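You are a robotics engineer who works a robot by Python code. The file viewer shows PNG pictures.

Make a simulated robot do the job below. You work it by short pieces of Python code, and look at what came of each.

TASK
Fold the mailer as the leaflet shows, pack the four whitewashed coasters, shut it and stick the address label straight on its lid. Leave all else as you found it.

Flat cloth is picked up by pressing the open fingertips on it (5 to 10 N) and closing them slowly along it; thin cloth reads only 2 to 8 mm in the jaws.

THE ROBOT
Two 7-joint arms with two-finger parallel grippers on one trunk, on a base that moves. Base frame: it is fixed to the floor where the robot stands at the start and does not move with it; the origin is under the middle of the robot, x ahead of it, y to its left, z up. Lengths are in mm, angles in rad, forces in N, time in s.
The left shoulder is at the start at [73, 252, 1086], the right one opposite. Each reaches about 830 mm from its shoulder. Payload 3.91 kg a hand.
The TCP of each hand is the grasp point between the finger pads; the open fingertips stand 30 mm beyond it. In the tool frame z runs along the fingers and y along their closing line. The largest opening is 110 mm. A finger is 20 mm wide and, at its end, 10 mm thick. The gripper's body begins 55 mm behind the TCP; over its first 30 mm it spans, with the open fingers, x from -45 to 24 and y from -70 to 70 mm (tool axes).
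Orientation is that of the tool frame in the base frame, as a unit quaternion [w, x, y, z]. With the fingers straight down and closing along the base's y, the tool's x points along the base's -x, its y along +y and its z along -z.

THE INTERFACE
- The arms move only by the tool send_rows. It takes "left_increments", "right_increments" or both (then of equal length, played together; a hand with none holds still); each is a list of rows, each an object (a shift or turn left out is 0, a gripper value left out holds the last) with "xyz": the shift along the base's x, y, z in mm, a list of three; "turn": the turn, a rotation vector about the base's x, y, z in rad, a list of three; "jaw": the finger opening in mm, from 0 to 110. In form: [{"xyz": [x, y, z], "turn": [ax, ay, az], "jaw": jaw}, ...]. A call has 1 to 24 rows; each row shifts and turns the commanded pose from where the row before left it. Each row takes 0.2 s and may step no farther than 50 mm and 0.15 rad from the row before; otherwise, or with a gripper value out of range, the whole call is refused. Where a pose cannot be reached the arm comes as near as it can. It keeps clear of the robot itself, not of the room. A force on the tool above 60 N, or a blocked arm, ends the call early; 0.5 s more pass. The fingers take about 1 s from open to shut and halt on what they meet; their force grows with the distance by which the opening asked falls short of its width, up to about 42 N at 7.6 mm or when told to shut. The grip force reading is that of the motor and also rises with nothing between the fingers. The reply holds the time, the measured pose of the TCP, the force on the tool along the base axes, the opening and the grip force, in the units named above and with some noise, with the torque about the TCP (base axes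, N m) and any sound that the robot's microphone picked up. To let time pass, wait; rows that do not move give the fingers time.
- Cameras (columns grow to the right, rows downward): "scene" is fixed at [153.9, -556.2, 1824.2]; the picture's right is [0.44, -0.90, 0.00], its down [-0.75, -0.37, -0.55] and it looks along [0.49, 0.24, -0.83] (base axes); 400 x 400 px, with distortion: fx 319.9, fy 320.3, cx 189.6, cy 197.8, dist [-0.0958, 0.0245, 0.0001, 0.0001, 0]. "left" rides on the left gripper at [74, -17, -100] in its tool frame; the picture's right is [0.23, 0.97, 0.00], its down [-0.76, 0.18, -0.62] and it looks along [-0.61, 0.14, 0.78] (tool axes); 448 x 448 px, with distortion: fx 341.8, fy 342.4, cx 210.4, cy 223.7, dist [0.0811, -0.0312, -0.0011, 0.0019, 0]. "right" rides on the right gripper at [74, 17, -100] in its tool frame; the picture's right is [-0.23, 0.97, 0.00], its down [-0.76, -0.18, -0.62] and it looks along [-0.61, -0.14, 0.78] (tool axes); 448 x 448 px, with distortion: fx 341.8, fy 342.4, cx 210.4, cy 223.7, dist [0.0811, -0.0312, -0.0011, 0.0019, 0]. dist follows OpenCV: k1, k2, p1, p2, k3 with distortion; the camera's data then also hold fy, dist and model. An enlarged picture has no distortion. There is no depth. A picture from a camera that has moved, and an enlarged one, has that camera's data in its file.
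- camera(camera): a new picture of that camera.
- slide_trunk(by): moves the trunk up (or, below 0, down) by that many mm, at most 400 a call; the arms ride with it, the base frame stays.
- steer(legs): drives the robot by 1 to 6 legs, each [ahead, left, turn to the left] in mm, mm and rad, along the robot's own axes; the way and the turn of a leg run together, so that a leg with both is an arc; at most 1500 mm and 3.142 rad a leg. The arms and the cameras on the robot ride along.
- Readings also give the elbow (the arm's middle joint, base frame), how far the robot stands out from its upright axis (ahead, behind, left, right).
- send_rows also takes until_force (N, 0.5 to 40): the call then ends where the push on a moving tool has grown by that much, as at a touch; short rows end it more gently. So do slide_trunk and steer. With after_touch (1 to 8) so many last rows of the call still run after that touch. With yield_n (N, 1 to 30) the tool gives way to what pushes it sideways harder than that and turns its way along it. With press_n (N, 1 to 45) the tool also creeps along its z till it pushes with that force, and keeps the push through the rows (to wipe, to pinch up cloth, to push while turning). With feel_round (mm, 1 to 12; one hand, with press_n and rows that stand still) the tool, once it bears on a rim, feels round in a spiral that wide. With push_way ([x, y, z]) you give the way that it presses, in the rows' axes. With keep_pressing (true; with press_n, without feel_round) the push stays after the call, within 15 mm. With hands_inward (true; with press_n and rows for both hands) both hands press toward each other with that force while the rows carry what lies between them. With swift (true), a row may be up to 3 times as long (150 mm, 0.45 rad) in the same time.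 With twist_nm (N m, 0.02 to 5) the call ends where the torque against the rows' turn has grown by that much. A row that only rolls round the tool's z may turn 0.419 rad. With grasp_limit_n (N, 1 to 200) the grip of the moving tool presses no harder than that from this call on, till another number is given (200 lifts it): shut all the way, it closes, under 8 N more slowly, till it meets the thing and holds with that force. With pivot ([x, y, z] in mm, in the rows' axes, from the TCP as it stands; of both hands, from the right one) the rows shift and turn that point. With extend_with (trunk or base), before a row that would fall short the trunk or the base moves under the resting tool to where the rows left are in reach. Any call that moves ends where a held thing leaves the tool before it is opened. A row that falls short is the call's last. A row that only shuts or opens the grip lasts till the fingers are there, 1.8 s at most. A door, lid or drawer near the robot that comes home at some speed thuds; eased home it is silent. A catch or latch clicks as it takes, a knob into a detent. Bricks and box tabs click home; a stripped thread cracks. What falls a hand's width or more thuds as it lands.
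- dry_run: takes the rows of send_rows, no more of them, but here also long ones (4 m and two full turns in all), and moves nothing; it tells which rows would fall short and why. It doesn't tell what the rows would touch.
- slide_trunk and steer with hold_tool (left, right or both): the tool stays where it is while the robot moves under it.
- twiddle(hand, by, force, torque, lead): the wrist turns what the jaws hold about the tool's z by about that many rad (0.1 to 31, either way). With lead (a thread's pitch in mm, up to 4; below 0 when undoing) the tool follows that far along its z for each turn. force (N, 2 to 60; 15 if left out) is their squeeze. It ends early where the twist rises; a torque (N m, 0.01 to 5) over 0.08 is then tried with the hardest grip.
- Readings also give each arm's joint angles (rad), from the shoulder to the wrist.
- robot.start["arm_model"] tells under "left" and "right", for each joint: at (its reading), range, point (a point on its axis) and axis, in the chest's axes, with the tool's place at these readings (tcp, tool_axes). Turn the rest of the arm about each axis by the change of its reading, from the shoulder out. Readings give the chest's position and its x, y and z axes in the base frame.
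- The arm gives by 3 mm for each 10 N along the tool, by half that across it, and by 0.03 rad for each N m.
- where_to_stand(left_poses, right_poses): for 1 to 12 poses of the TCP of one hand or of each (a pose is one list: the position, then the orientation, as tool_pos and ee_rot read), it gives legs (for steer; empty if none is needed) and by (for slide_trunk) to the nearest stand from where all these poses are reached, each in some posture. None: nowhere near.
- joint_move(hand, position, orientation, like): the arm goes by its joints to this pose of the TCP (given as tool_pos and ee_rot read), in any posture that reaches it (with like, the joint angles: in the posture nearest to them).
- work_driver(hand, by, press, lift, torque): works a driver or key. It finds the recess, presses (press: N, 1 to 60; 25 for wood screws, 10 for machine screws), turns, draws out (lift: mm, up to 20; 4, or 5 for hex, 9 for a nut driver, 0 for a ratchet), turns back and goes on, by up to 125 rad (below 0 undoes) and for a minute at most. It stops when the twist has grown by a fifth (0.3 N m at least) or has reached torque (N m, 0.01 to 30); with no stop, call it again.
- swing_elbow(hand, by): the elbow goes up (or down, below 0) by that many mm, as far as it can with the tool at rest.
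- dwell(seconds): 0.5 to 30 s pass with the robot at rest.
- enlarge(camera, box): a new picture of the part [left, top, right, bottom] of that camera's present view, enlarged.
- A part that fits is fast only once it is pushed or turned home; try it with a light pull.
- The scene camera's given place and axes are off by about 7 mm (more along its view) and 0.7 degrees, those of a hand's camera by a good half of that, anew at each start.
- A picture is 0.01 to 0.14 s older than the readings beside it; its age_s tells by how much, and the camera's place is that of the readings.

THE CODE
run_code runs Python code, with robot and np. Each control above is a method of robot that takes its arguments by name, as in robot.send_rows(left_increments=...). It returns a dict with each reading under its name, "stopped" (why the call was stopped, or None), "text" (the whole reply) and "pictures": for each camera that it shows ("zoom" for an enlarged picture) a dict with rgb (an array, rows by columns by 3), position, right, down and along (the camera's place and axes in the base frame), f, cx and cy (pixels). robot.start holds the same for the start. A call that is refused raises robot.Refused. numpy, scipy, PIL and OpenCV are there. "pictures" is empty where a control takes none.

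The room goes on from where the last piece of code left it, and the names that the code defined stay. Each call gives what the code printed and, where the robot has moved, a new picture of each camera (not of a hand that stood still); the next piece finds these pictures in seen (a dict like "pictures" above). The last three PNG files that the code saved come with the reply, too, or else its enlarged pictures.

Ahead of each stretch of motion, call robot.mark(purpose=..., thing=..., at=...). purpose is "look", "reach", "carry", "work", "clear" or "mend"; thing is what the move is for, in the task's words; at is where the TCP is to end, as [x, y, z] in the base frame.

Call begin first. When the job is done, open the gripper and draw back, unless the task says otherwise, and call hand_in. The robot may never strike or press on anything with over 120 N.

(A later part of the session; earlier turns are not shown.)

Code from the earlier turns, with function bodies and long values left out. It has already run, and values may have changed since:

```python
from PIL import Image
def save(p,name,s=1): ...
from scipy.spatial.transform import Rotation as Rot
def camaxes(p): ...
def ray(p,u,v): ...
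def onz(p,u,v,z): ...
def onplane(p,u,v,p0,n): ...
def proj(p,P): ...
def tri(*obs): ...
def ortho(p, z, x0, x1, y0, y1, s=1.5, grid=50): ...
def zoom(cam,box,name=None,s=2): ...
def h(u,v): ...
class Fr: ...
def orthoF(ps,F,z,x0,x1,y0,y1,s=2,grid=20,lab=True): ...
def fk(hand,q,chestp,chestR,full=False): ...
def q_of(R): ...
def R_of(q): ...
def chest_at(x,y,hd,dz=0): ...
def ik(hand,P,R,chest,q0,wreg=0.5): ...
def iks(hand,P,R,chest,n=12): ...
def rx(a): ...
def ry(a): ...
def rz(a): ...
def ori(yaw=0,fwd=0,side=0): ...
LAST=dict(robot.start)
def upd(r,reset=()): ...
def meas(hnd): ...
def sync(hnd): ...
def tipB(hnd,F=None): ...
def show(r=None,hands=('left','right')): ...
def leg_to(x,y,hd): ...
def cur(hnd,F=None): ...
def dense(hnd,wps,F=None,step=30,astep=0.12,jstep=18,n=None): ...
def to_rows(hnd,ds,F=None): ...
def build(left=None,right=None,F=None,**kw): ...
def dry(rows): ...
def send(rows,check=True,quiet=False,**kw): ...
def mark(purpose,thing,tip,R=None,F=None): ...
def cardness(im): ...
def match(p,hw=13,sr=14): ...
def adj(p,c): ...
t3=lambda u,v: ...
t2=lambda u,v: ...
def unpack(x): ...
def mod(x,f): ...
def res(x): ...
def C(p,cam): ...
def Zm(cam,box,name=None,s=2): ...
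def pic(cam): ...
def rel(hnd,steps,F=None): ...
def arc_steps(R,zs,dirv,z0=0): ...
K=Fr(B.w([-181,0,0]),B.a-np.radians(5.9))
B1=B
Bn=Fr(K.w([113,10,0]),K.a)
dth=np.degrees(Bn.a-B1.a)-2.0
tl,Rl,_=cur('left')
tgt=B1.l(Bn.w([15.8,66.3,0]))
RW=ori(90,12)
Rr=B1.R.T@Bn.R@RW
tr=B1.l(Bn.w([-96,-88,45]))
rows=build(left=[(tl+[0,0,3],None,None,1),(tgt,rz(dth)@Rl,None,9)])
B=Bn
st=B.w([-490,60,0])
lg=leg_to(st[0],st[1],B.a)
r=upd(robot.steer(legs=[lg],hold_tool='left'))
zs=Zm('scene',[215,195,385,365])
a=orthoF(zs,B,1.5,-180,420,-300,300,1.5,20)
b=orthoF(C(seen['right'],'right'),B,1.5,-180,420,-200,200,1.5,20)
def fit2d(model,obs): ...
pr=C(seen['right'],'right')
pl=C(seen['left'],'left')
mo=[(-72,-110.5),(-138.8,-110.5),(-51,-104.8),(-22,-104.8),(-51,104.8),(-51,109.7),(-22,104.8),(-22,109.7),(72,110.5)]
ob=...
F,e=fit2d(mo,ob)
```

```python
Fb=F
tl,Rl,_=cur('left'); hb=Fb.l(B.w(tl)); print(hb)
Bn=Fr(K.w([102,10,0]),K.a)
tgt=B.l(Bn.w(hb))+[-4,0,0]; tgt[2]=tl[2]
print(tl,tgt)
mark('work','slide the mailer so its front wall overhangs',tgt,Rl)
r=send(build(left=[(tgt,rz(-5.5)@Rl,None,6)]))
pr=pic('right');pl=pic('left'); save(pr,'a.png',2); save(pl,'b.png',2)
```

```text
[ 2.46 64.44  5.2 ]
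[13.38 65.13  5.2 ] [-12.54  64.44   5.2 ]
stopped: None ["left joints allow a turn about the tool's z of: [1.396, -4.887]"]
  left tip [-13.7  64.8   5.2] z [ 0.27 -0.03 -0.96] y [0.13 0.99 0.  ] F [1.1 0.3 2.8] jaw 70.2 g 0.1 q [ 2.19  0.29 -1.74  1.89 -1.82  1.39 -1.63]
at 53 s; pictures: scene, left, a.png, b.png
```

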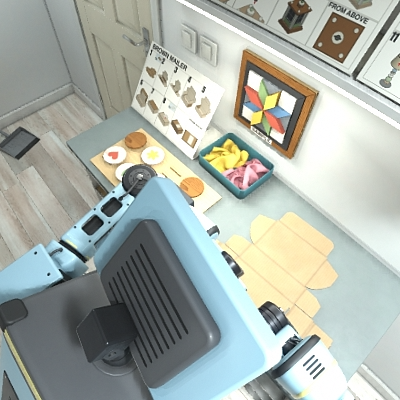

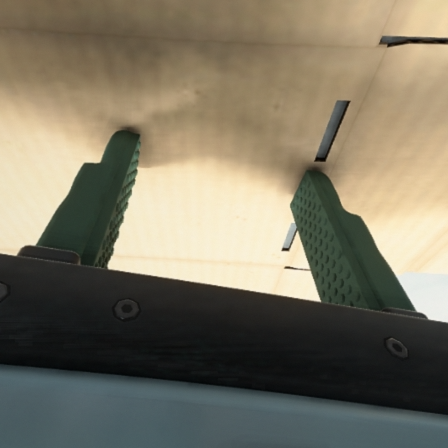

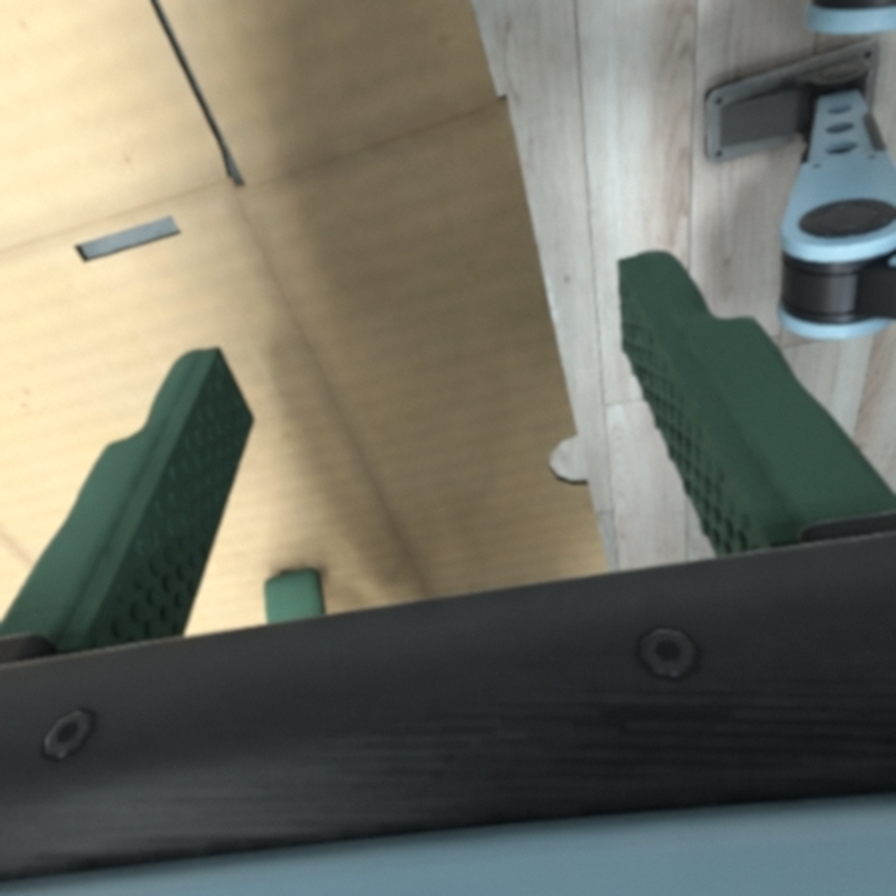

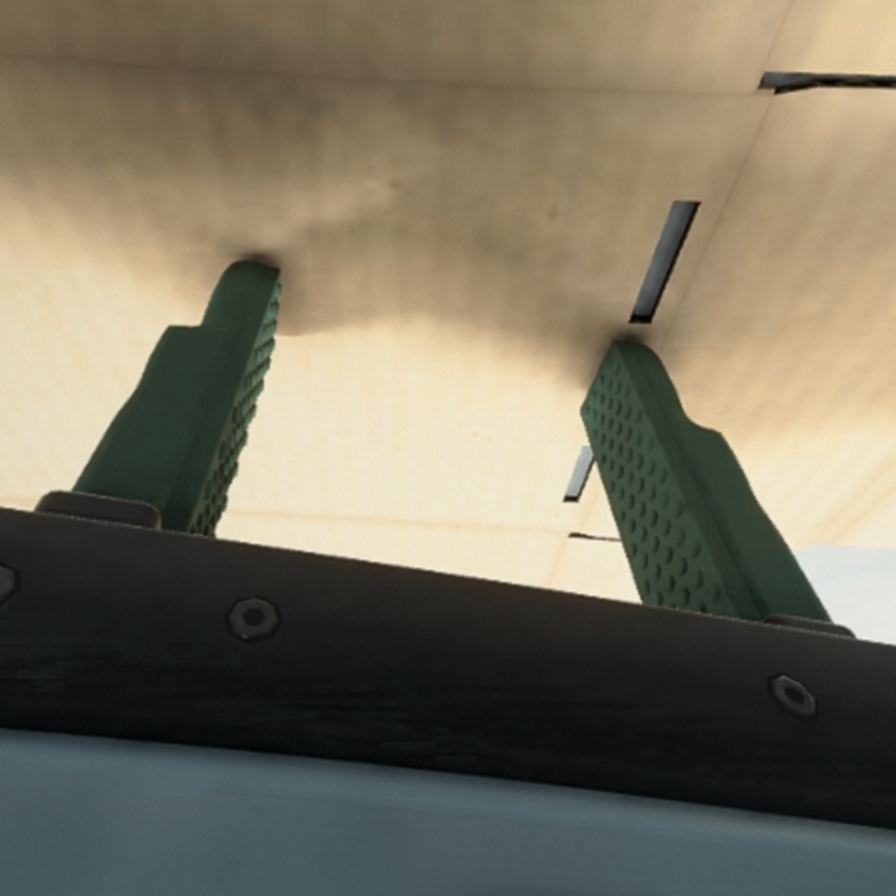

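```python
hh=lambda u,v:((u+.5)/2-.5,(v+.5)/2-.5)
mo=[(-72,-110.5),(-138.8,-110.5),(-51,-104.8),(-22,-104.8),(-51,104.8),(-51,109.7),(-22,104.8),(-22,109.7),(72,110.5),(-72,110.5)]
ob=[onz(pr,*hh(240,184),841.5),onz(pr,*hh(507,96),841.5),onz(pr,*hh(180,233),841.5),onz(pr,*hh(84,262),841.5)]+[onz(pl,*hh(*a),842) for a in[(673,201),(701,202),(629,322),(651,323),(568,535),(762,80)]]
F,e=fit2d(mo,ob); print(K.l(F.o),np.degrees(F.a-K.a),e.T); B=F; show()
print(K.l(B.w([[-138.8,-100,0],[-138.8,-60,0],[-138.8,0,0]])))
```

```text
[119.78  10.31   0.  ] 3.9973777756588795 [[ 0.6  1.   0.5 -0.   0.   0.  -0.3 -0.4 -2.3  0.8]
 [ 0.2  0.5  1.2  1.4 -0.7 -0.8 -0.4 -0.7 -0.3 -0.3]]
  left tip [-15.9  65.8   5.2] z [ 0.26 -0.05 -0.96] y [0.2  0.98 0.  ] F [1.1 0.3 2.8] jaw 70.2 g 0.1 q [ 2.19  0.29 -1.74  1.89 -1.82  1.39 -1.63]
  right tip [-109.5  -81.1   48.8] z [ 0.03 -0.   -1.  ] y [-1.    0.07 -0.03] F [ 0.7 -0.4 -0.6] jaw 80.1 g 0.0 q [ 2.22  0.72 -1.62  2.23  1.63 -1.54 -0.07]
[[-11.71 -99.12   0.  ]
 [-14.5  -59.22   0.  ]
 [-18.68   0.64   0.  ]]
at 53 s; pictures: none, as the robot has not moved
```

```python
RH=ori(0,15); RW=ori(90,25)
def near2tip(pad,R,jaw,sgn=1): # pad = lower edge of the pad of the finger on the sgn*y side
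    return np.array(pad,float)-sgn*jaw/2*R[:,1]
tl,Rl,_=cur('left')
tA=near2tip([-149,-75,20],RW,80); tB_=near2tip([-148,-75,-11],RW,80)
rows=build(left=[(tl+[3,0,5],None,None,1),([14,62,10],RH,None,5),([14,62,6],RH,None,2)],right=[(tA,RW,80,5),(tB_,RW,80,3)])
mark('reach','mailer front wall',tB_,RW)
r=send(rows,grasp_limit_n=200)
r=upd(robot.send_rows(left_increments=[{'xyz':[0,0,0]}]*5,press_n=15,push_way=[0,0,-1],keep_pressing=True)); show(r); F0=np.array(LAST['right_contact_force'])
```

```text
stopped: None ["left joints allow a turn about the tool's z of: [1.396, -4.887]", "right joints allow a turn about the tool's z of: [3.142, -3.665]"]
  left tip [17.7 60.2  6.6] z [ 0.26 -0.   -0.97] y [-0.  1. -0.] F [-0.2 -0.2  0.1] jaw 70.2 g 0.1 q [ 2.17  0.24 -1.73  1.74 -1.79  1.42 -1.53]
  right tip [-112.2  -75.5    5.2] z [ 0.41  0.   -0.91] y [-0.91  0.   -0.41] F [0.5 1.1 0.1] jaw 80.1 g 0.1 q [ 2.14  0.72 -1.78  2.5   1.02 -1.51  0.18]
stopped: None ["left joints allow a turn about the tool's z of: [1.396, -4.887]"]
  left tip [14.9 60.7  6.3] z [ 0.26 -0.   -0.97] y [-0.  1. -0.] F [-0.4  1.  13.6] jaw 70.3 g 0.3 q [ 2.17  0.24 -1.73  1.74 -1.8   1.42 -1.53]
  right tip [-111.7  -75.7    5.3] z [ 0.41  0.   -0.91] y [-0.91  0.   -0.41] F [-0.   0.4  1. ] jaw 80.1 g 0.1 q [ 2.14  0.72 -1.78  2.5   1.02 -1.51  0.18]
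at 57 s; pictures: scene, right, left
```

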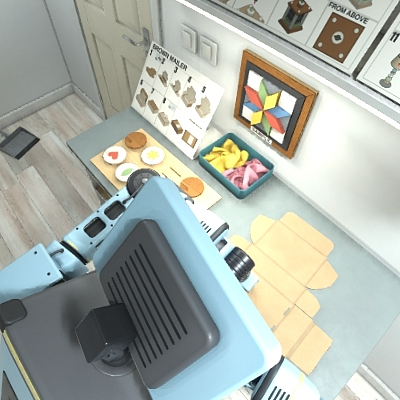

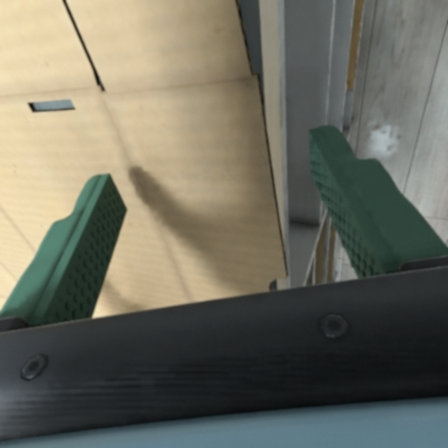

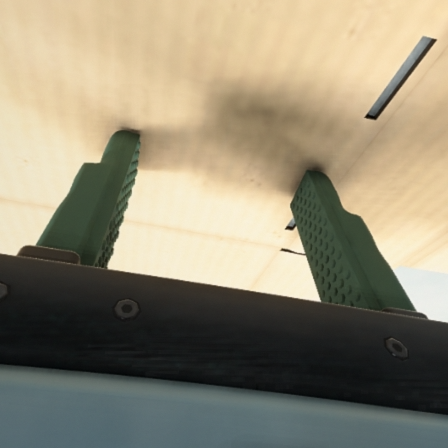

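```python
def front_pad(th,m=12):
    t=np.radians(th); E=np.array([-69.5-69.5*np.cos(t),69.5*np.sin(t)+0.3])
    if th<=65: p=E+m*np.array([np.sin(np.radians(25)),-np.cos(np.radians(25))])
    else: p=np.array([-69.5,1.5])+(69.5-m)*np.array([-np.cos(t),np.sin(t)])+1.5*np.array([-np.sin(t),-np.cos(t)])
    return [p[0],-75,p[1]]
mark('work','fold the mailer front wall up',near2tip(front_pad(105),RW,80),RW)
w=[(near2tip(front_pad(0),RW,80),RW,None,3)]+[(near2tip(front_pad(a),RW,80),RW,None,1) for a in(5,11,17,22)]+[(None,None,None,5)]
r=send(build(right=w)); print(r['text'].split('right_contact_force')[1][:200])
```

```text
stopped: None ["right joints allow a turn about the tool's z of: [3.142, -3.491]"]
  right tip [-91.4 -76.7  31.4] z [ 0.42 -0.   -0.91] y [-0.91 -0.   -0.42] F [-3.1 -1.2 -3.1] jaw 80.6 g 2.7 q [ 2.18  0.72 -1.72  2.45  1.11 -1.51  0.11]
: [-3.3, -0.1, -3.1]
right_mean force: [-4.46, -0.35, -3.62]
right_moment: [-0.07, 0.08, 0.1]
right_gripper_width: 80.6
right_finger_force: 2.7
right_joint angles: [2.185, 0.724, -1.716, 2.449, 1.112,
at 59 s; pictures: scene, right
```

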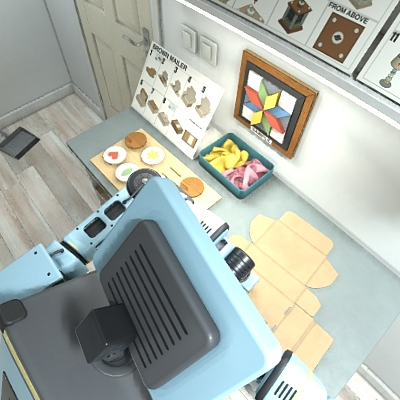

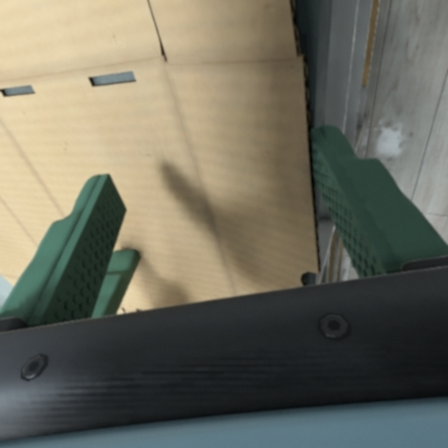

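```python
def wall_angle(p,uv,v,hinge=-69.5,sg=-1):
    P=B.l(onplane(p,*uv,B.w([0,v,0]),B.d([0,1,0]))); return P.round(1),np.degrees(np.arctan2(P[2]-1.5,sg*(P[0]-hinge))).round(1),np.hypot(P[2]-1.5,P[0]-hinge).round(1)
pr=C(seen['right'],'right'); print(wall_angle(pr,(303,56),-110.5), B.l(onz(pr,166,61,841.5)),B.l(onz(pr,135,81,841.5)))
w=[(near2tip(front_pad(a),RW,80),RW,None,1) for a in(28,35,42,49,55,60)]+[(None,None,None,4)]
r=send(build(right=w)); print(B.R.T@np.array(LAST['right_mean force'])); show(None,['left'])
```

```text
(array([-128.5, -110.5,   13.6]), np.float64(11.6), np.float64(60.3)) [ -66.09 -112.2     1.5 ] [ -45.52 -105.44    1.5 ]
stopped: None ["right joints allow a turn about the tool's z of: [3.142, -3.142]"]
  right tip [-65.7 -72.4  69.4] z [ 0.41 -0.   -0.91] y [-0.91 -0.   -0.41] F [-4.2 -2.3 -0.3] jaw 80.5 g 1.9 q [ 2.25  0.72 -1.64  2.35  1.24 -1.52  0.01]
[-4.06 -1.65 -0.82]
  left tip [17.  59.8  4.9] z [ 0.27 -0.   -0.96] y [-0.01  1.   -0.  ] F [ 2.9 -1.  14.5] jaw 70.2 g 0.1 q [ 2.17  0.24 -1.74  1.74 -1.81  1.42 -1.52]
at 61 s; pictures: scene, right
```

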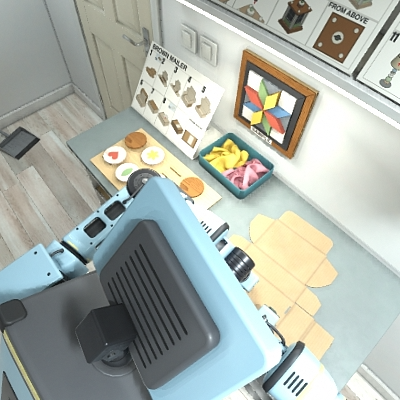

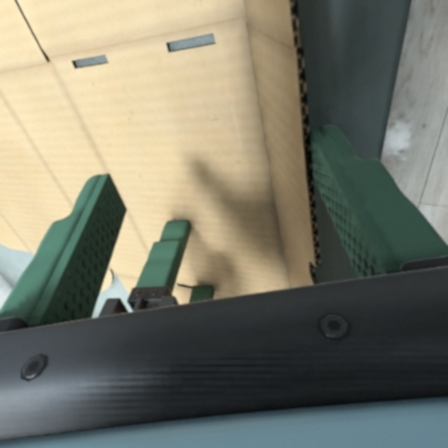

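```python
def refit(obs,z=841.5):
    mo=[o[0] for o in obs]; ob=[onz(o[1],*o[2],z) for o in obs]
    F,e=fit2d(mo,ob); print('pose in K',K.l(F.o)[:2].round(1),round(np.degrees(F.a-K.a),2),'vs B',B.l(F.o)[:2].round(1),round(np.degrees(F.a-B.a),2),e.T); return F
pr=C(seen['right'],'right'); pl=pic('left'); save(pl,'a.png',2); save(pr,'b.png',2)
```

```text
at 61 s; pictures: a.png, b.png
```

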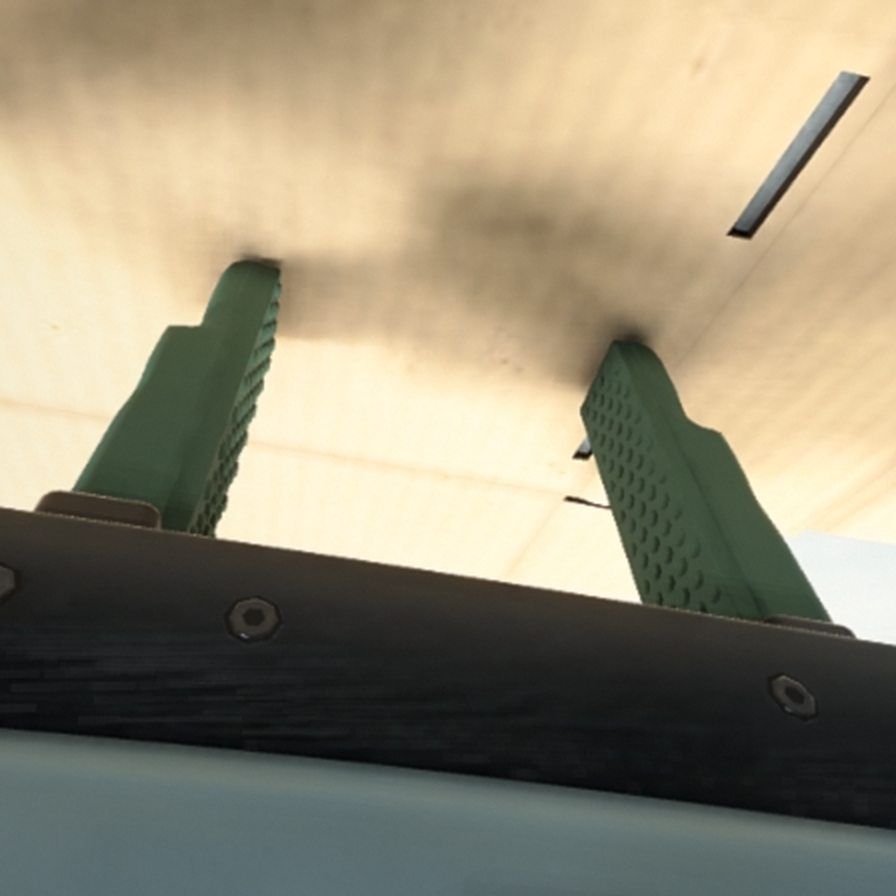

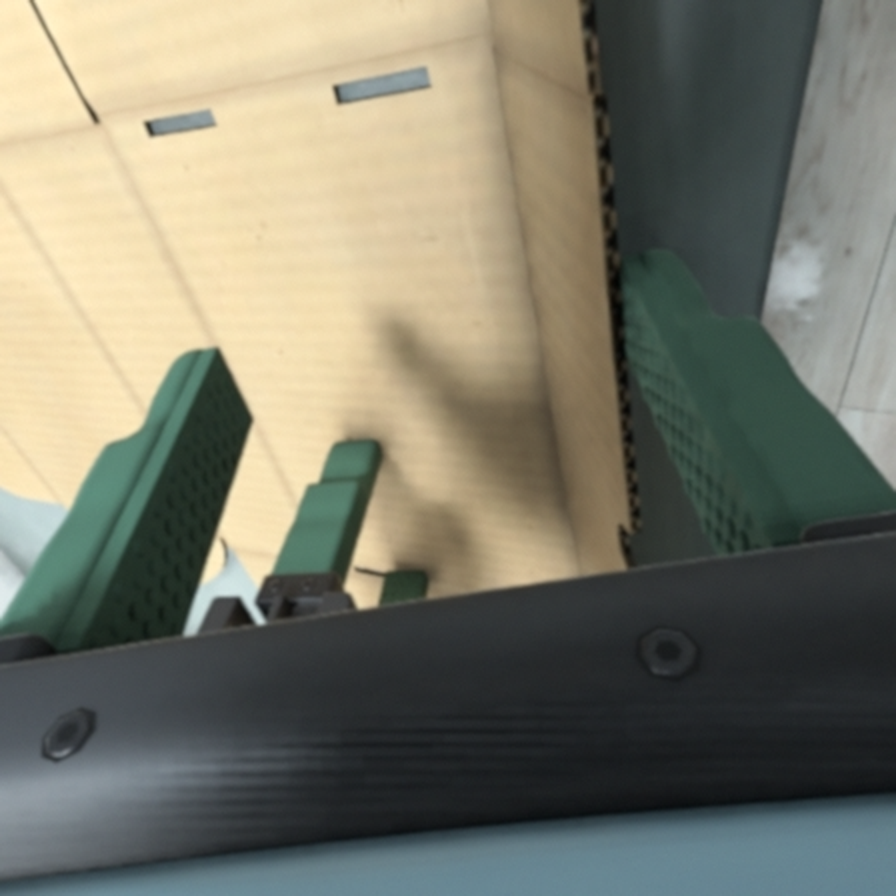

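```python
F=refit([((-51,-104.8),pr,hh(431,87)),((-22,-104.8),pr,hh(337,104)),((22,-104.8),pr,hh(216,125)),((51,-104.8),pr,hh(149,137)),((72,-110.5),pr,hh(98,123)),
 ((-51,104.8),pl,hh(842,71)),((-51,109.7),pl,hh(870,77)),((-22,104.8),pl,hh(726,235)),((-22,109.7),pl,hh(750,239)),((72,110.5),pl,hh(564,499))])
B=F
print(wall_angle(pr,hh(597,92),-110.5))
r=upd(robot.send_rows(left_increments=[{'xyz':[0,0,0]}]*3,press_n=22,push_way=[0,0,-1],keep_pressing=True))
w=[(near2tip(front_pad(a),RW,80),RW,None,1) for a in(68,76,84,92,100,106,112)]+[(None,None,None,3)]
r=send(build(right=w)); print(B.R.T@np.array(LAST['right_mean force'])); show(None,['left'])
```

```text
pose in K [123.4   9.1] 4.9 vs B [ 3.5 -1.5] 0.91 [[ 0.4  0.2  0.5  0.5 -1.6  0.4  0.1  0.3 -0.  -0.7]
 [ 0.2  0.2  0.1  0.4  0.4 -0.3 -0.8 -0.3 -0.5  0.7]]
(array([-106.1, -110.5,   54.3]), np.float64(55.3), np.float64(64.2))
stopped: None ["right joints allow a turn about the tool's z of: [3.491, -2.967]"]
  right tip [-14.3 -74.7  74. ] z [ 0.43  0.   -0.9 ] y [-0.9   0.01 -0.43] F [-3.   0.5  2.2] jaw 80.5 g 0.9 q [ 2.26  0.7  -1.65  2.17  1.24 -1.44 -0.15]
[-3.95  1.08  2.28]
  left tip [14.6 60.6  4.8] z [ 0.27 -0.   -0.96] y [ 0.01  1.   -0.  ] F [ 3.  -2.  22.4] jaw 69.7 g 0.1 q [ 2.17  0.24 -1.73  1.74 -1.81  1.42 -1.52]
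at 64 s; pictures: scene, right
```

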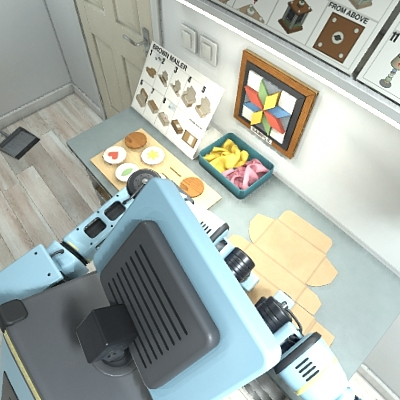

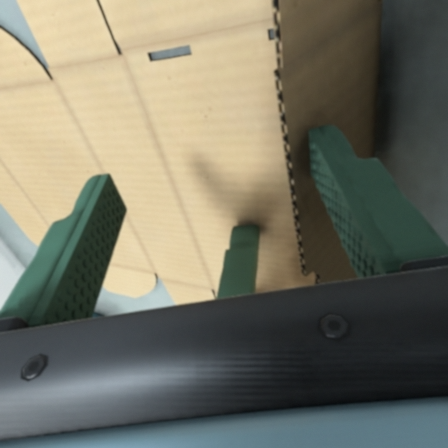

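```python
def edge_angle(p,uv,hinge,R=69.0,sg=-1):
    # ray meets the cylinder of radius R about the crease (along v)
    o,d=ray(p,*uv); o=B.l(o); d=B.R.T@d; o2=np.array([o[0]-hinge,o[2]-1.5]); d2=d[[0,2]]
    a=d2@d2;b=2*o2@d2;c=o2@o2-R*R; D=b*b-4*a*c
    if D<0: return None
    t=(-b-np.sqrt(D))/(2*a); P=o+t*d; return round(float(np.degrees(np.arctan2(P[2]-1.5,sg*(P[0]-hinge)))),1),P.round(1)
pr=C(seen['right'],'right'); print(edge_angle(pr,(303,273),-69.5),edge_angle(pr,(280,100),-69.5))
w=[(near2tip(front_pad(a),RW,80),RW,None,1) for a in(100,88,78)]+[(None,None,None,3)]
r=send(build(right=w)); print(B.R.T@np.array(LAST['right_mean force']))
```

```text
(109.6, array([-46.4, -12.3,  66.5])) (110.8, array([ -45., -100.,   66.]))
stopped: None ["right joints allow a turn about the tool's z of: [3.316, -2.967]"]
  right tip [-43.2 -75.3  71.8] z [ 0.42 -0.   -0.91] y [-0.91 -0.   -0.42] F [-1.3  1.4  0.5] jaw 80.5 g 0.5 q [ 2.26  0.73 -1.64  2.28  1.24 -1.47 -0.09]
[-1.33 -0.25 -0.05]
at 65 s; pictures: scene, right
```

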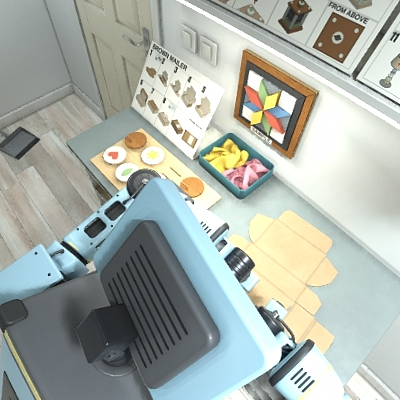

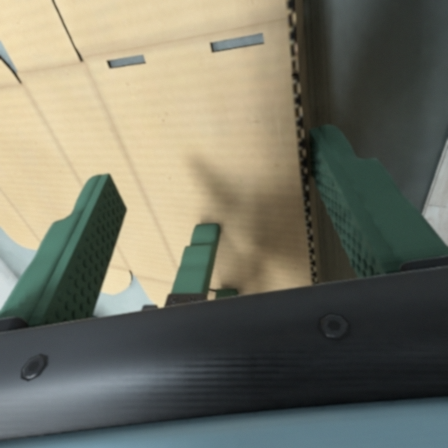

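```python
pr=C(seen['right'],'right'); print(edge_angle(pr,(299,120),-69.5))
w=[(near2tip(front_pad(a),RW,80),RW,None,1) for a in(90,103,115,125,135,143)]+[(None,None,None,4)]
r=send(build(right=w)); print(B.R.T@np.array(LAST['right_mean force'])); show(None,['left'])
for i in range(2):
    r=upd(robot.dwell(seconds=1.5)); print(B.R.T@np.array(LAST['right_mean force']))
```

```text
(79.6, array([-81.9, -97.1,  69.4]))
stopped: None ["right joints allow a turn about the tool's z of: [2.793, -2.793]"]
  right tip [  9.1 -74.7  58. ] z [ 0.42  0.01 -0.91] y [-0.91 -0.   -0.42] F [-3.5  1.   5. ] jaw 80.2 g 0.8 q [ 2.22  0.68 -1.66  2.08  1.21 -1.4  -0.21]
[-3.07  2.13  5.21]
  left tip [14.6 60.6  4.8] z [ 0.27 -0.   -0.96] y [ 0.01  1.   -0.  ] F [ 2.5 -2.3 21.6] jaw 69.7 g 0.0 q [ 2.17  0.24 -1.73  1.74 -1.81  1.42 -1.52]
[-2.82  1.93  4.83]
[-2.42  1.9   4.87]
at 70 s; pictures: scene, right
```

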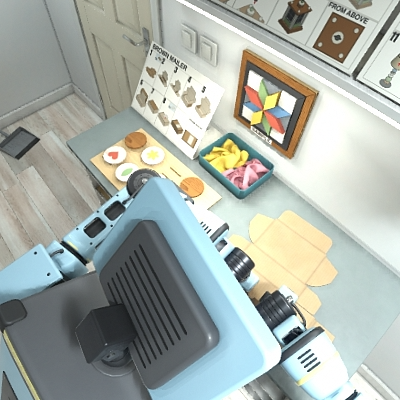

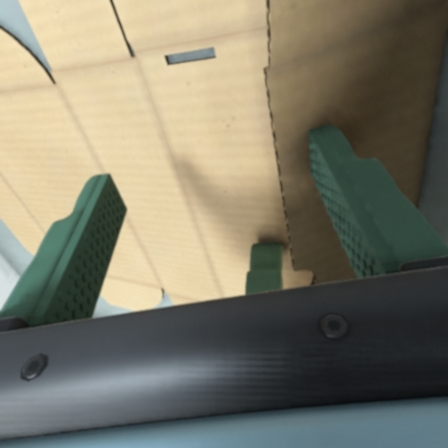

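```python
pr=C(seen['right'],'right'); print(edge_angle(pr,(276,150),-69.5))
mark('clear','mailer front wall',near2tip(front_pad(78),RW,80),RW)
w=[(near2tip(front_pad(a),RW,80),RW,None,1) for a in(130,115,100,88,78)]+[(None,None,None,3)]
r=send(build(right=w)); print(B.R.T@np.array(LAST['right_mean force']))
```

```text
(139.9, array([-16.7, -79. ,  46. ]))
stopped: None ["right joints allow a turn about the tool's z of: [3.316, -2.967]"]
  right tip [-45.2 -74.9  70.2] z [ 0.43 -0.01 -0.9 ] y [-0.9   0.   -0.43] F [ 0.1 -0.5  0. ] jaw 80.1 g 0.1 q [ 2.28  0.72 -1.66  2.29  1.24 -1.47 -0.06]
[-0.39 -0.35 -0.18]
at 72 s; pictures: scene, right
```

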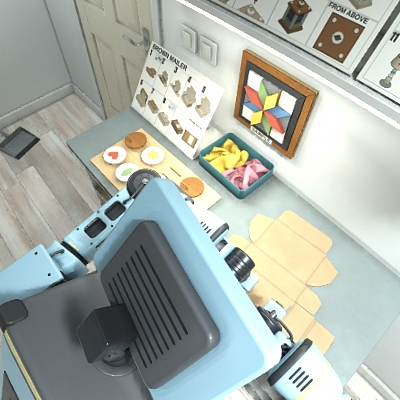

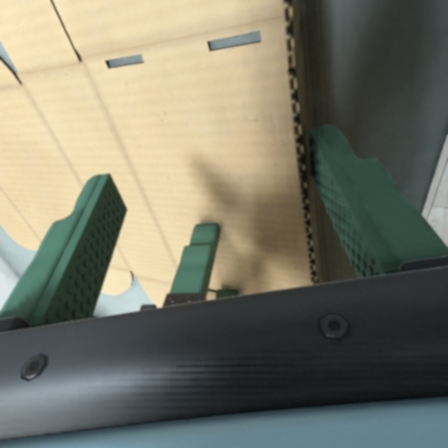

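```python
pr=C(seen['right'],'right'); print(edge_angle(pr,(297,120),-69.5),edge_angle(pr,(312,260),-69.5))
a=Zm('right',[260,100,360,200],'a.png')
r=upd(robot.dwell(seconds=2)); print(B.R.T@np.array(LAST['right_mean force']))
b=Zm('right',[260,100,360,200],'b.png')
```

```text
(79.0, array([-82.7, -96.1,  69.2])) (78.2, array([-83.6, -29.7,  69. ]))
[-0.08 -0.07  0.  ]
at 74 s; pictures: scene, a.png, b.png
```

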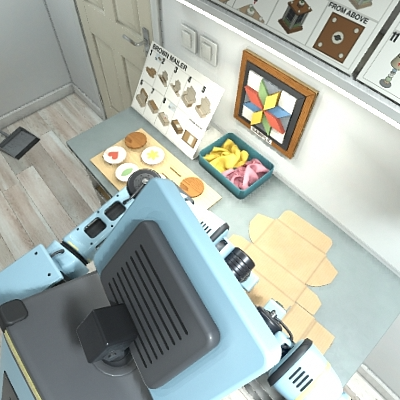

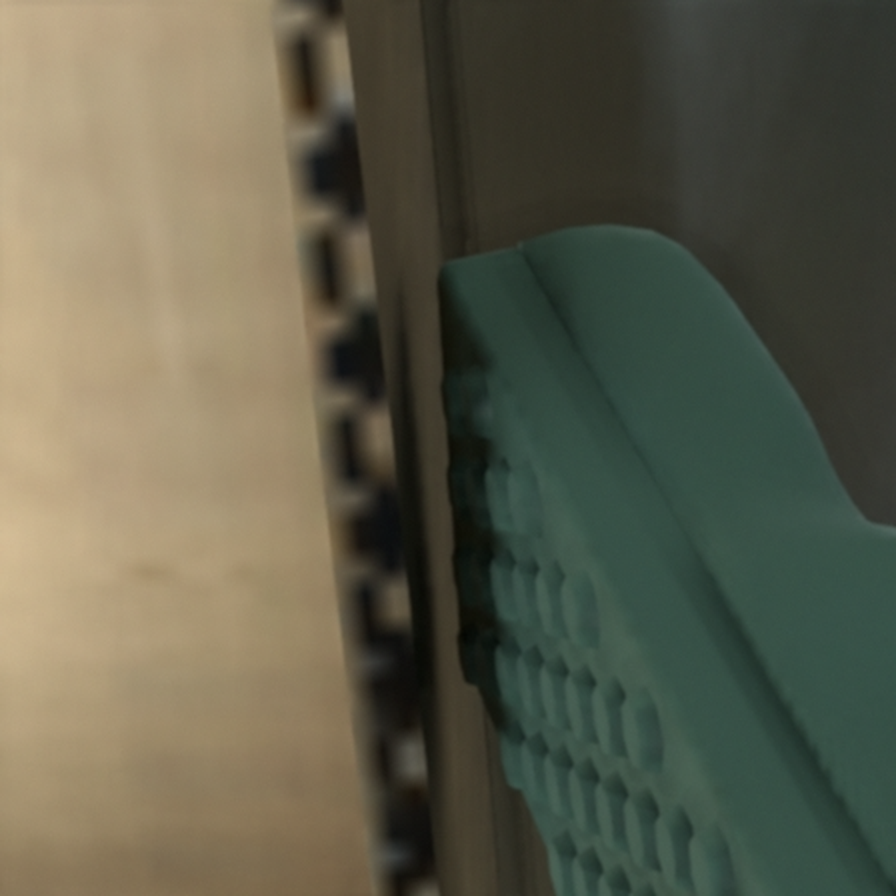

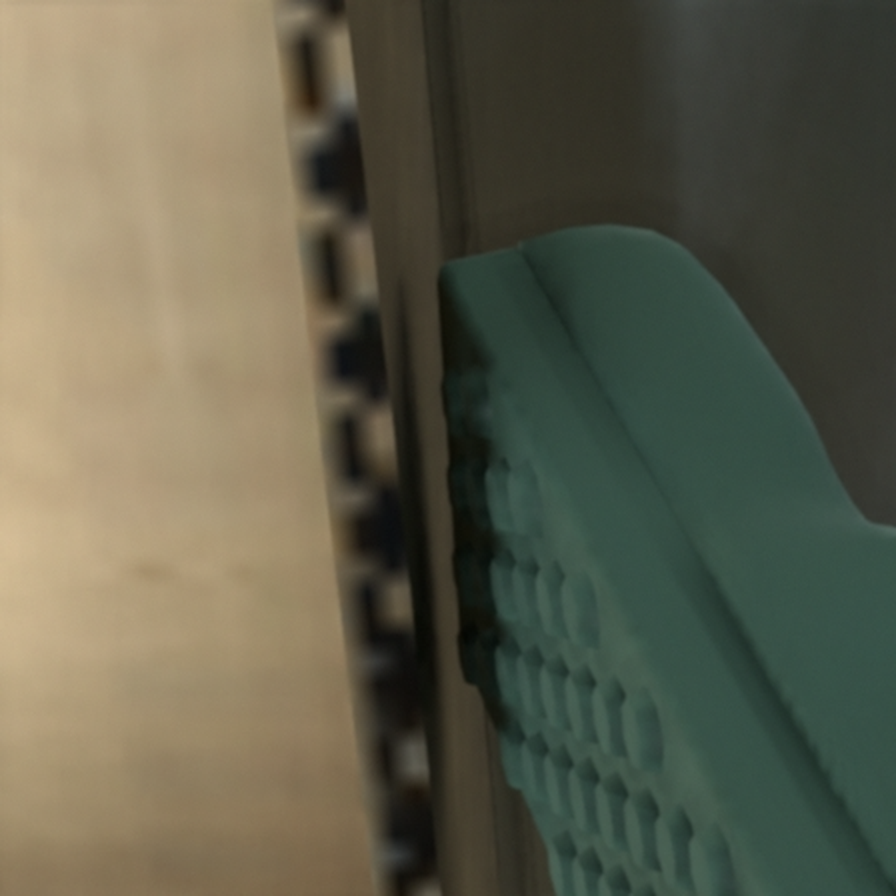

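```python
mark('work','crease the mailer front wall',near2tip([-15,-75,15],RW,80),RW)
w=[(near2tip(front_pad(a),RW,80),RW,None,1) for a in(92,108,124,138,150)]+[(near2tip([-16.5,-75,23],RW,80),RW,None,1),(near2tip([-15,-75,16],RW,80),RW,None,1),(None,None,None,6)]
r=send(build(right=w)); print(B.R.T@np.array(LAST['right_mean force'])); show(None,['left'])
```

```text
stopped: None ["right joints allow a turn about the tool's z of: [2.793, -2.967]"]
  right tip [ 22.9 -74.9  42.2] z [ 0.42  0.   -0.91] y [-0.91 -0.   -0.42] F [ 2.4  0.  11.8] jaw 79.3 g 0.0 q [ 2.2   0.66 -1.7   2.04  1.18 -1.36 -0.23]
[-1.05 -1.11 20.57]
  left tip [14.5 60.6  4.8] z [ 0.27 -0.   -0.96] y [ 0.01  1.   -0.  ] F [ 2.5 -1.7 22.7] jaw 69.7 g 0.1 q [ 2.17  0.24 -1.73  1.74 -1.81  1.42 -1.52]
at 77 s; pictures: scene, right
```

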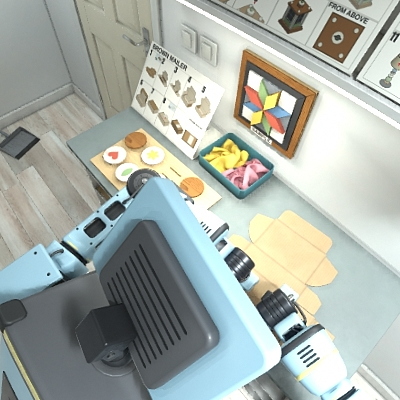

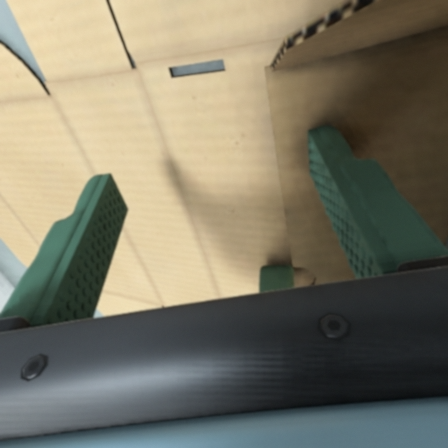

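```python
pl=pic('left'); pr=pic('right'); Image.fromarray(np.hstack([pl['rgb'],pr['rgb']])).resize((1792,896),Image.LANCZOS).save('a.png')
print(edge_angle(pr,(283,200),-69.5),edge_angle(pr,(268,68),-69.5))
```

```text
None None
at 77 s; pictures: a.png
```

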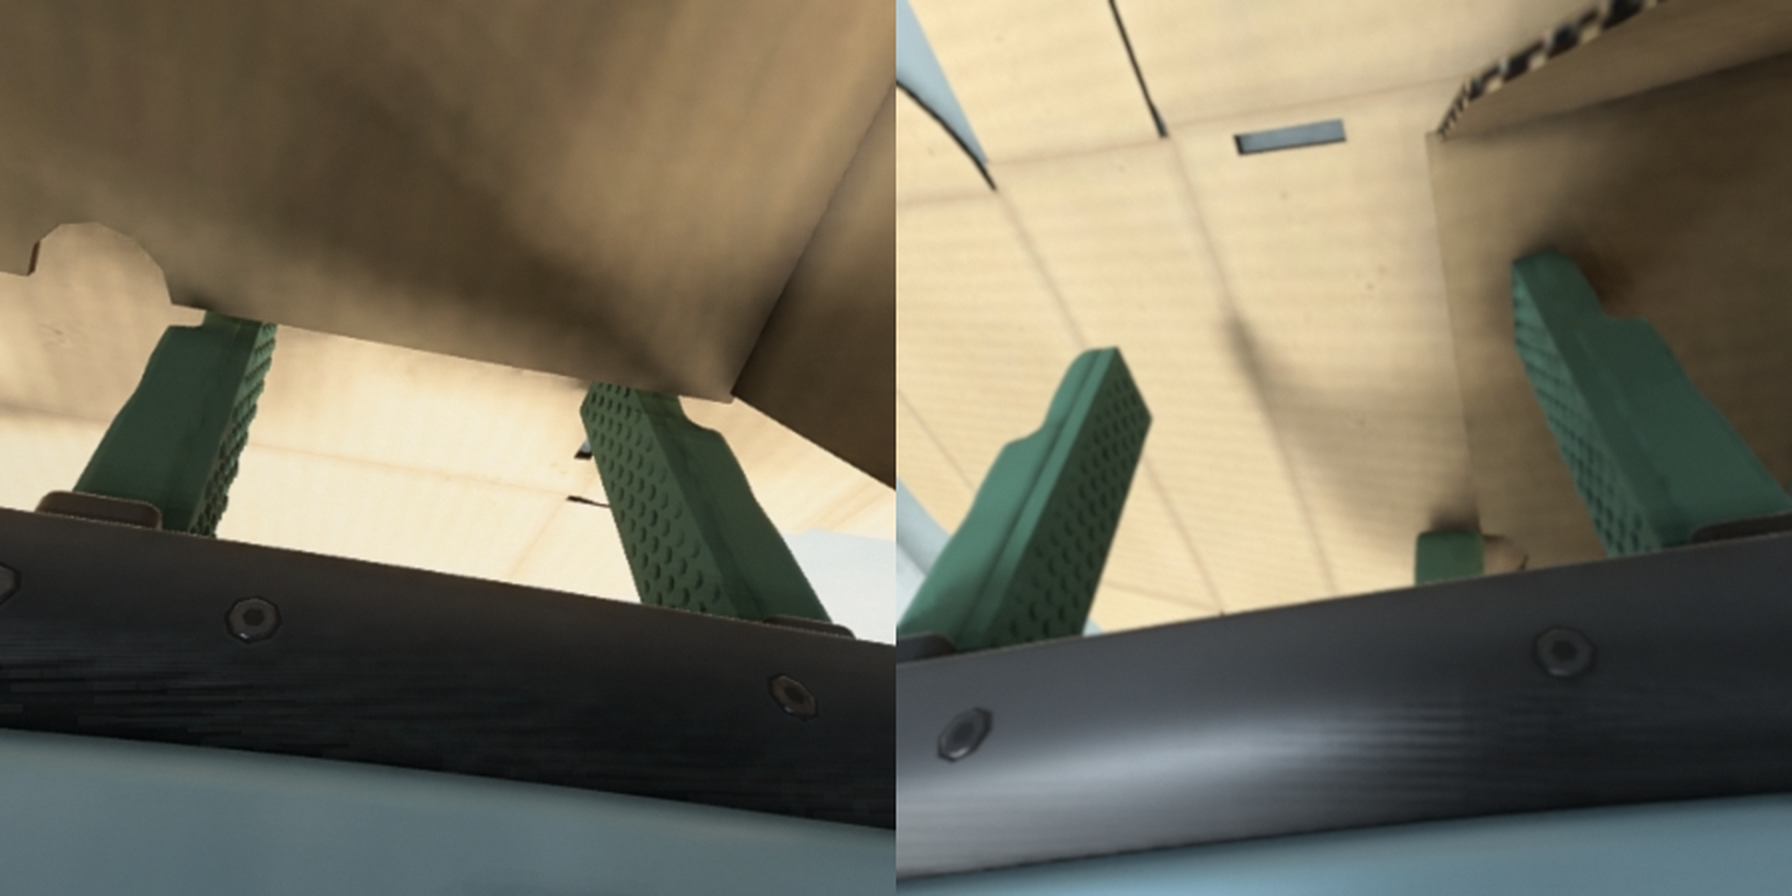

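```python
mark('clear','mailer front wall',near2tip([-90,-75,90],RW,80),RW)
w=[(near2tip(front_pad(a),RW,80)+[0,0,3],RW,None,1) for a in(145,130,115,100,85)]+[(near2tip([-88,-75,75],RW,80),RW,None,1),(near2tip([-88,-75,95],RW,80),RW,None,1)]
r=send(build(right=w)); show(None,['left'])
pl=pic('left'); pr=pic('right'); Image.fromarray(np.hstack([pl['rgb'],pr['rgb']])).resize((1792,896),Image.LANCZOS).save('a.png')
```

```text
stopped: None ["right joints allow a turn about the tool's z of: [3.142, -2.967]"]
  right tip [-53.  -76.4 103.7] z [ 0.42  0.   -0.91] y [-0.91 -0.   -0.42] F [-0.2  0.   0.1] jaw 80.3 g 0.2 q [ 2.32  0.74 -1.6   2.3   1.33 -1.51 -0.09]
  left tip [14.5 60.7  4.8] z [ 0.27 -0.   -0.96] y [0.01 1.   0.  ] F [ 2.4 -1.1 22.3] jaw 69.7 g 0.0 q [ 2.17  0.24 -1.74  1.74 -1.81  1.42 -1.52]
at 80 s; pictures: scene, right, a.png
```

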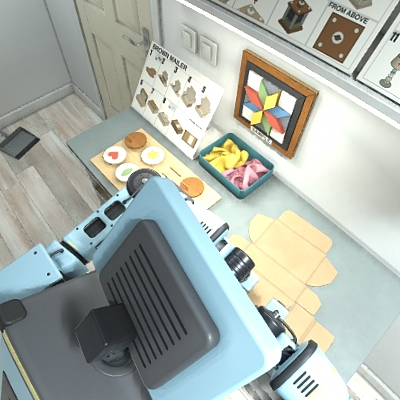

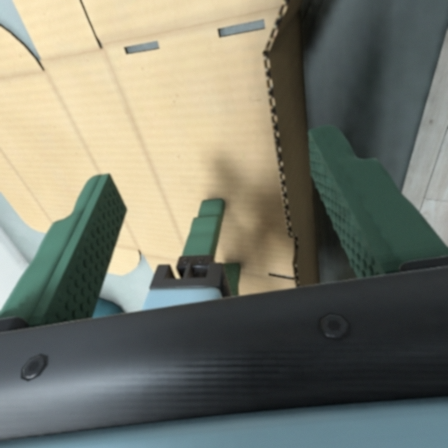

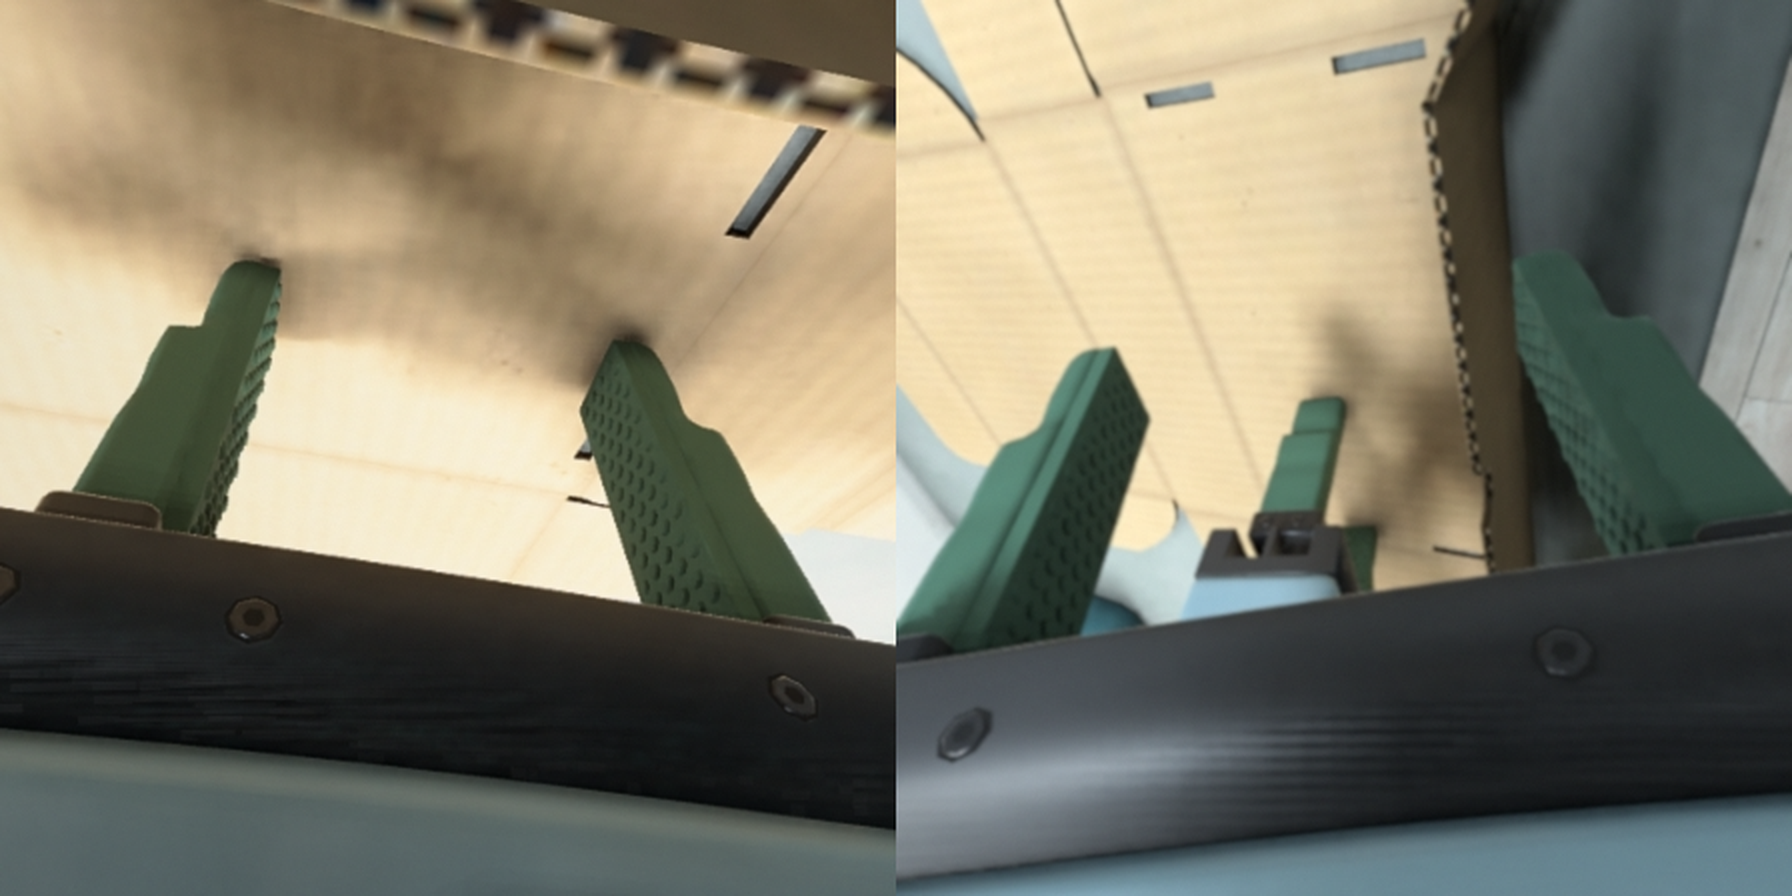

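```python
print(edge_angle(pr,hh(1429-896,105),-69.5),edge_angle(pr,hh(1477-896,468),-69.5))
print(edge_angle(pl,hh(600,70),-69.5))
print(B.l(onz(pr,*hh(1429-896,105),840+70)),B.l(onz(pr,*hh(1468-896,2),840+68)))
```

```text
(88.2, array([ -71.6, -112. ,   70.5])) (87.1, array([-73. , -16.8,  70.4]))
(87.1, array([-73. ,  49.9,  70.4]))
[ -71.46 -111.92   70.  ] [ -79.87 -126.89   68.  ]
at 80 s; pictures: none, as the robot has not moved
```

```python
print(B.l(LAST['robot x, y, heading'][:2]+[840]),K.l(LAST['robot x, y, heading'][:2]+[840]),np.degrees(LAST['robot x, y, heading'][2]-B.a))
def lidR(psi,roll,tilt=1.5):
    # yaw psi, far finger lower by tilt, top leaning outward by roll about the closing axis
    R=rz(-psi)@ry(tilt)@ori(90)
    return Rot.from_rotvec(-np.radians(roll)*R[:,1]).as_matrix()@R
R=lidR(10,20); print(R)
def corner2tip(c,R,jaw,sx,sy): return np.array(c,float)-sx*10*R[:,0]-sy*jaw/2*R[:,1]
R0=lidR(10,0); t0=corner2tip([268,-113,0],R0,104,-1,-1); print(t0)
for ku,kv in[(-330,60),(-310,60),(-310,90)]:
    s_=K.w([ku,kv,0]); ch=chest_at(s_[0],s_[1],K.a)
    q,e,m=ik('right',B.w(t0)+[0,0,30],B.R@R0,ch,np.array([2.03,0.22,-1.52,0.72,1.49,-1.54,-1.08])); print(ku,kv,q,e,m)
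    q,e,m=ik('left',*meas('left'),ch,np.array(LAST['left_joint angles'])); print('   left',q,e,m)
```

```text
[-497.49   99.69    0.  ] [-380.76   65.88    0.  ] -5.031790296717718
[[-0.17 -0.98  0.04]
 [-0.92  0.17  0.34]
 [-0.34  0.03 -0.94]]
[ 215.07 -113.82    1.36]
-330 60 [ 2.06  0.17 -1.53  0.7   1.53 -1.57 -0.95] 0.001053269620998608 0.43560431677160394
   left [ 2.21  0.26 -1.76  1.93 -1.8   1.43 -1.37] 0.00044975313456459477 0.5777125382072354
-310 60 [ 2.07  0.26 -1.58  0.9   1.57 -1.55 -0.84] 0.0006973681883552138 0.45277204856991893
   left [ 2.22  0.26 -1.77  1.99 -1.81  1.44 -1.3 ] 0.0004895561575768461 0.5227626080499077
-310 90 [ 2.07  0.33 -1.58  0.94  1.57 -1.55 -0.86] 0.0006410783769618851 0.454475708068818
   left [ 2.22  0.17 -1.77  1.91 -1.79  1.44 -1.29] 0.0004966564310895691 0.568549629326129
at 80 s; pictures: none, as the robot has not moved
```

```python
s_=K.w([-315,75,0]); lg=leg_to(s_[0],s_[1],K.a+np.radians(1.5))
R0=lidR(10,0); t0=corner2tip([272,-114,25],R0,104,-1,-1)
mark('reach','mailer lid, to raise the back wall',t0,R0)
r=upd(robot.steer(legs=[lg],hold_tool='left')); show(r); print(K.l(LAST['robot x, y, heading'][:2]+[840]))
r=upd(robot.send_rows(left_increments=[{'xyz':[0,0,0]}]*3,press_n=26,push_way=[0,0,-1],keep_pressing=True))
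tr,_,_=cur('right')
r=send(build(right=[([150,-108,70],lidR(7,0,-6),98,5),(t0,R0,104,4)])); show(None,['left'])
```

```text
stopped: None []
  left tip [14.5 60.7  4.8] z [ 0.27 -0.   -0.96] y [ 0.01  1.   -0.  ] F [ 3.8 -0.7 23.4] jaw 69.7 g 0.0 q [ 2.17  0.19 -1.73  1.91 -1.82  1.47 -1.34]
  right tip [ 17.2 -60.1 105.3] z [ 0.42  0.01 -0.91] y [-0.91 -0.03 -0.42] F [-0.4  0.5  0.4] jaw 80.3 g 0.0 q [ 2.32  0.74 -1.6   2.3   1.33 -1.51 -0.09]
[-316.78   77.42    0.  ]
stopped: None ["right joints allow a turn about the tool's z of: [3.84, -2.094]"]
  right tip [ 220.8 -115.8   25.8] z [-0.03  0.01 -1.  ] y [-0.98  0.17  0.03] F [0.7 0.1 0.6] jaw 104.1 g 0.0 q [ 2.12  0.31 -1.63  0.9   1.64 -1.56 -0.87]
  left tip [14.4 60.7  4.8] z [ 0.27 -0.   -0.96] y [ 0.01  1.   -0.  ] F [ 2.4 -0.8 26. ] jaw 69.7 g 0.0 q [ 2.17  0.19 -1.73  1.91 -1.83  1.47 -1.34]
at 85 s; pictures: scene, right
```

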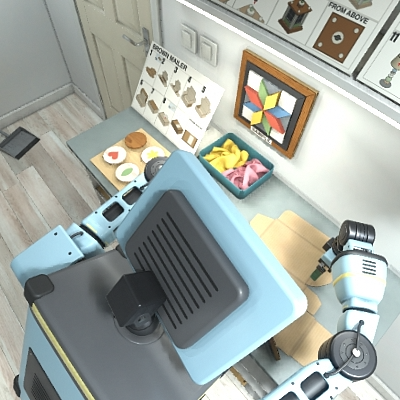

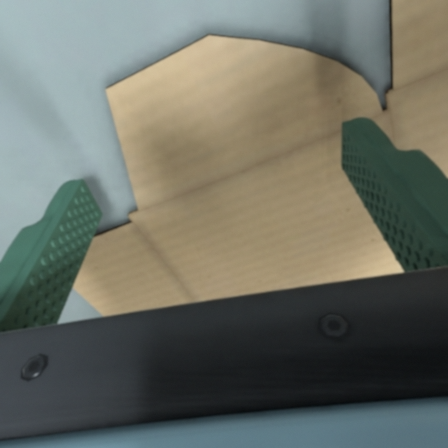

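```python
pr=C(seen['right'],'right')
for uv in[(106,89),(138,210),(129,213),(209,35),(383,110),(392,87)]: print(B.l(onz(pr,*uv,841.5)))
def corner(hnd,sx,sy,F=None):
    t,R,_=cur(hnd,F); return t+sx*10*R[:,0]+sy*LAST[hnd+'_gripper_width']/2*R[:,1]
print(corner('right',-1,-1),corner('right',1,-1))
```

```text
[ 247.31 -156.94    1.5 ]
[267.87 -97.63   1.5 ]
[273.3  -97.88   1.5 ]
[ 199.89 -157.79    1.5 ]
[141.75 -99.68   1.5 ]
[ 137.43 -108.29    1.5 ]
[ 273.78 -114.92   24.37] [ 270.35 -134.62   24.36]
at 85 s; pictures: none, as the robot has not moved
```

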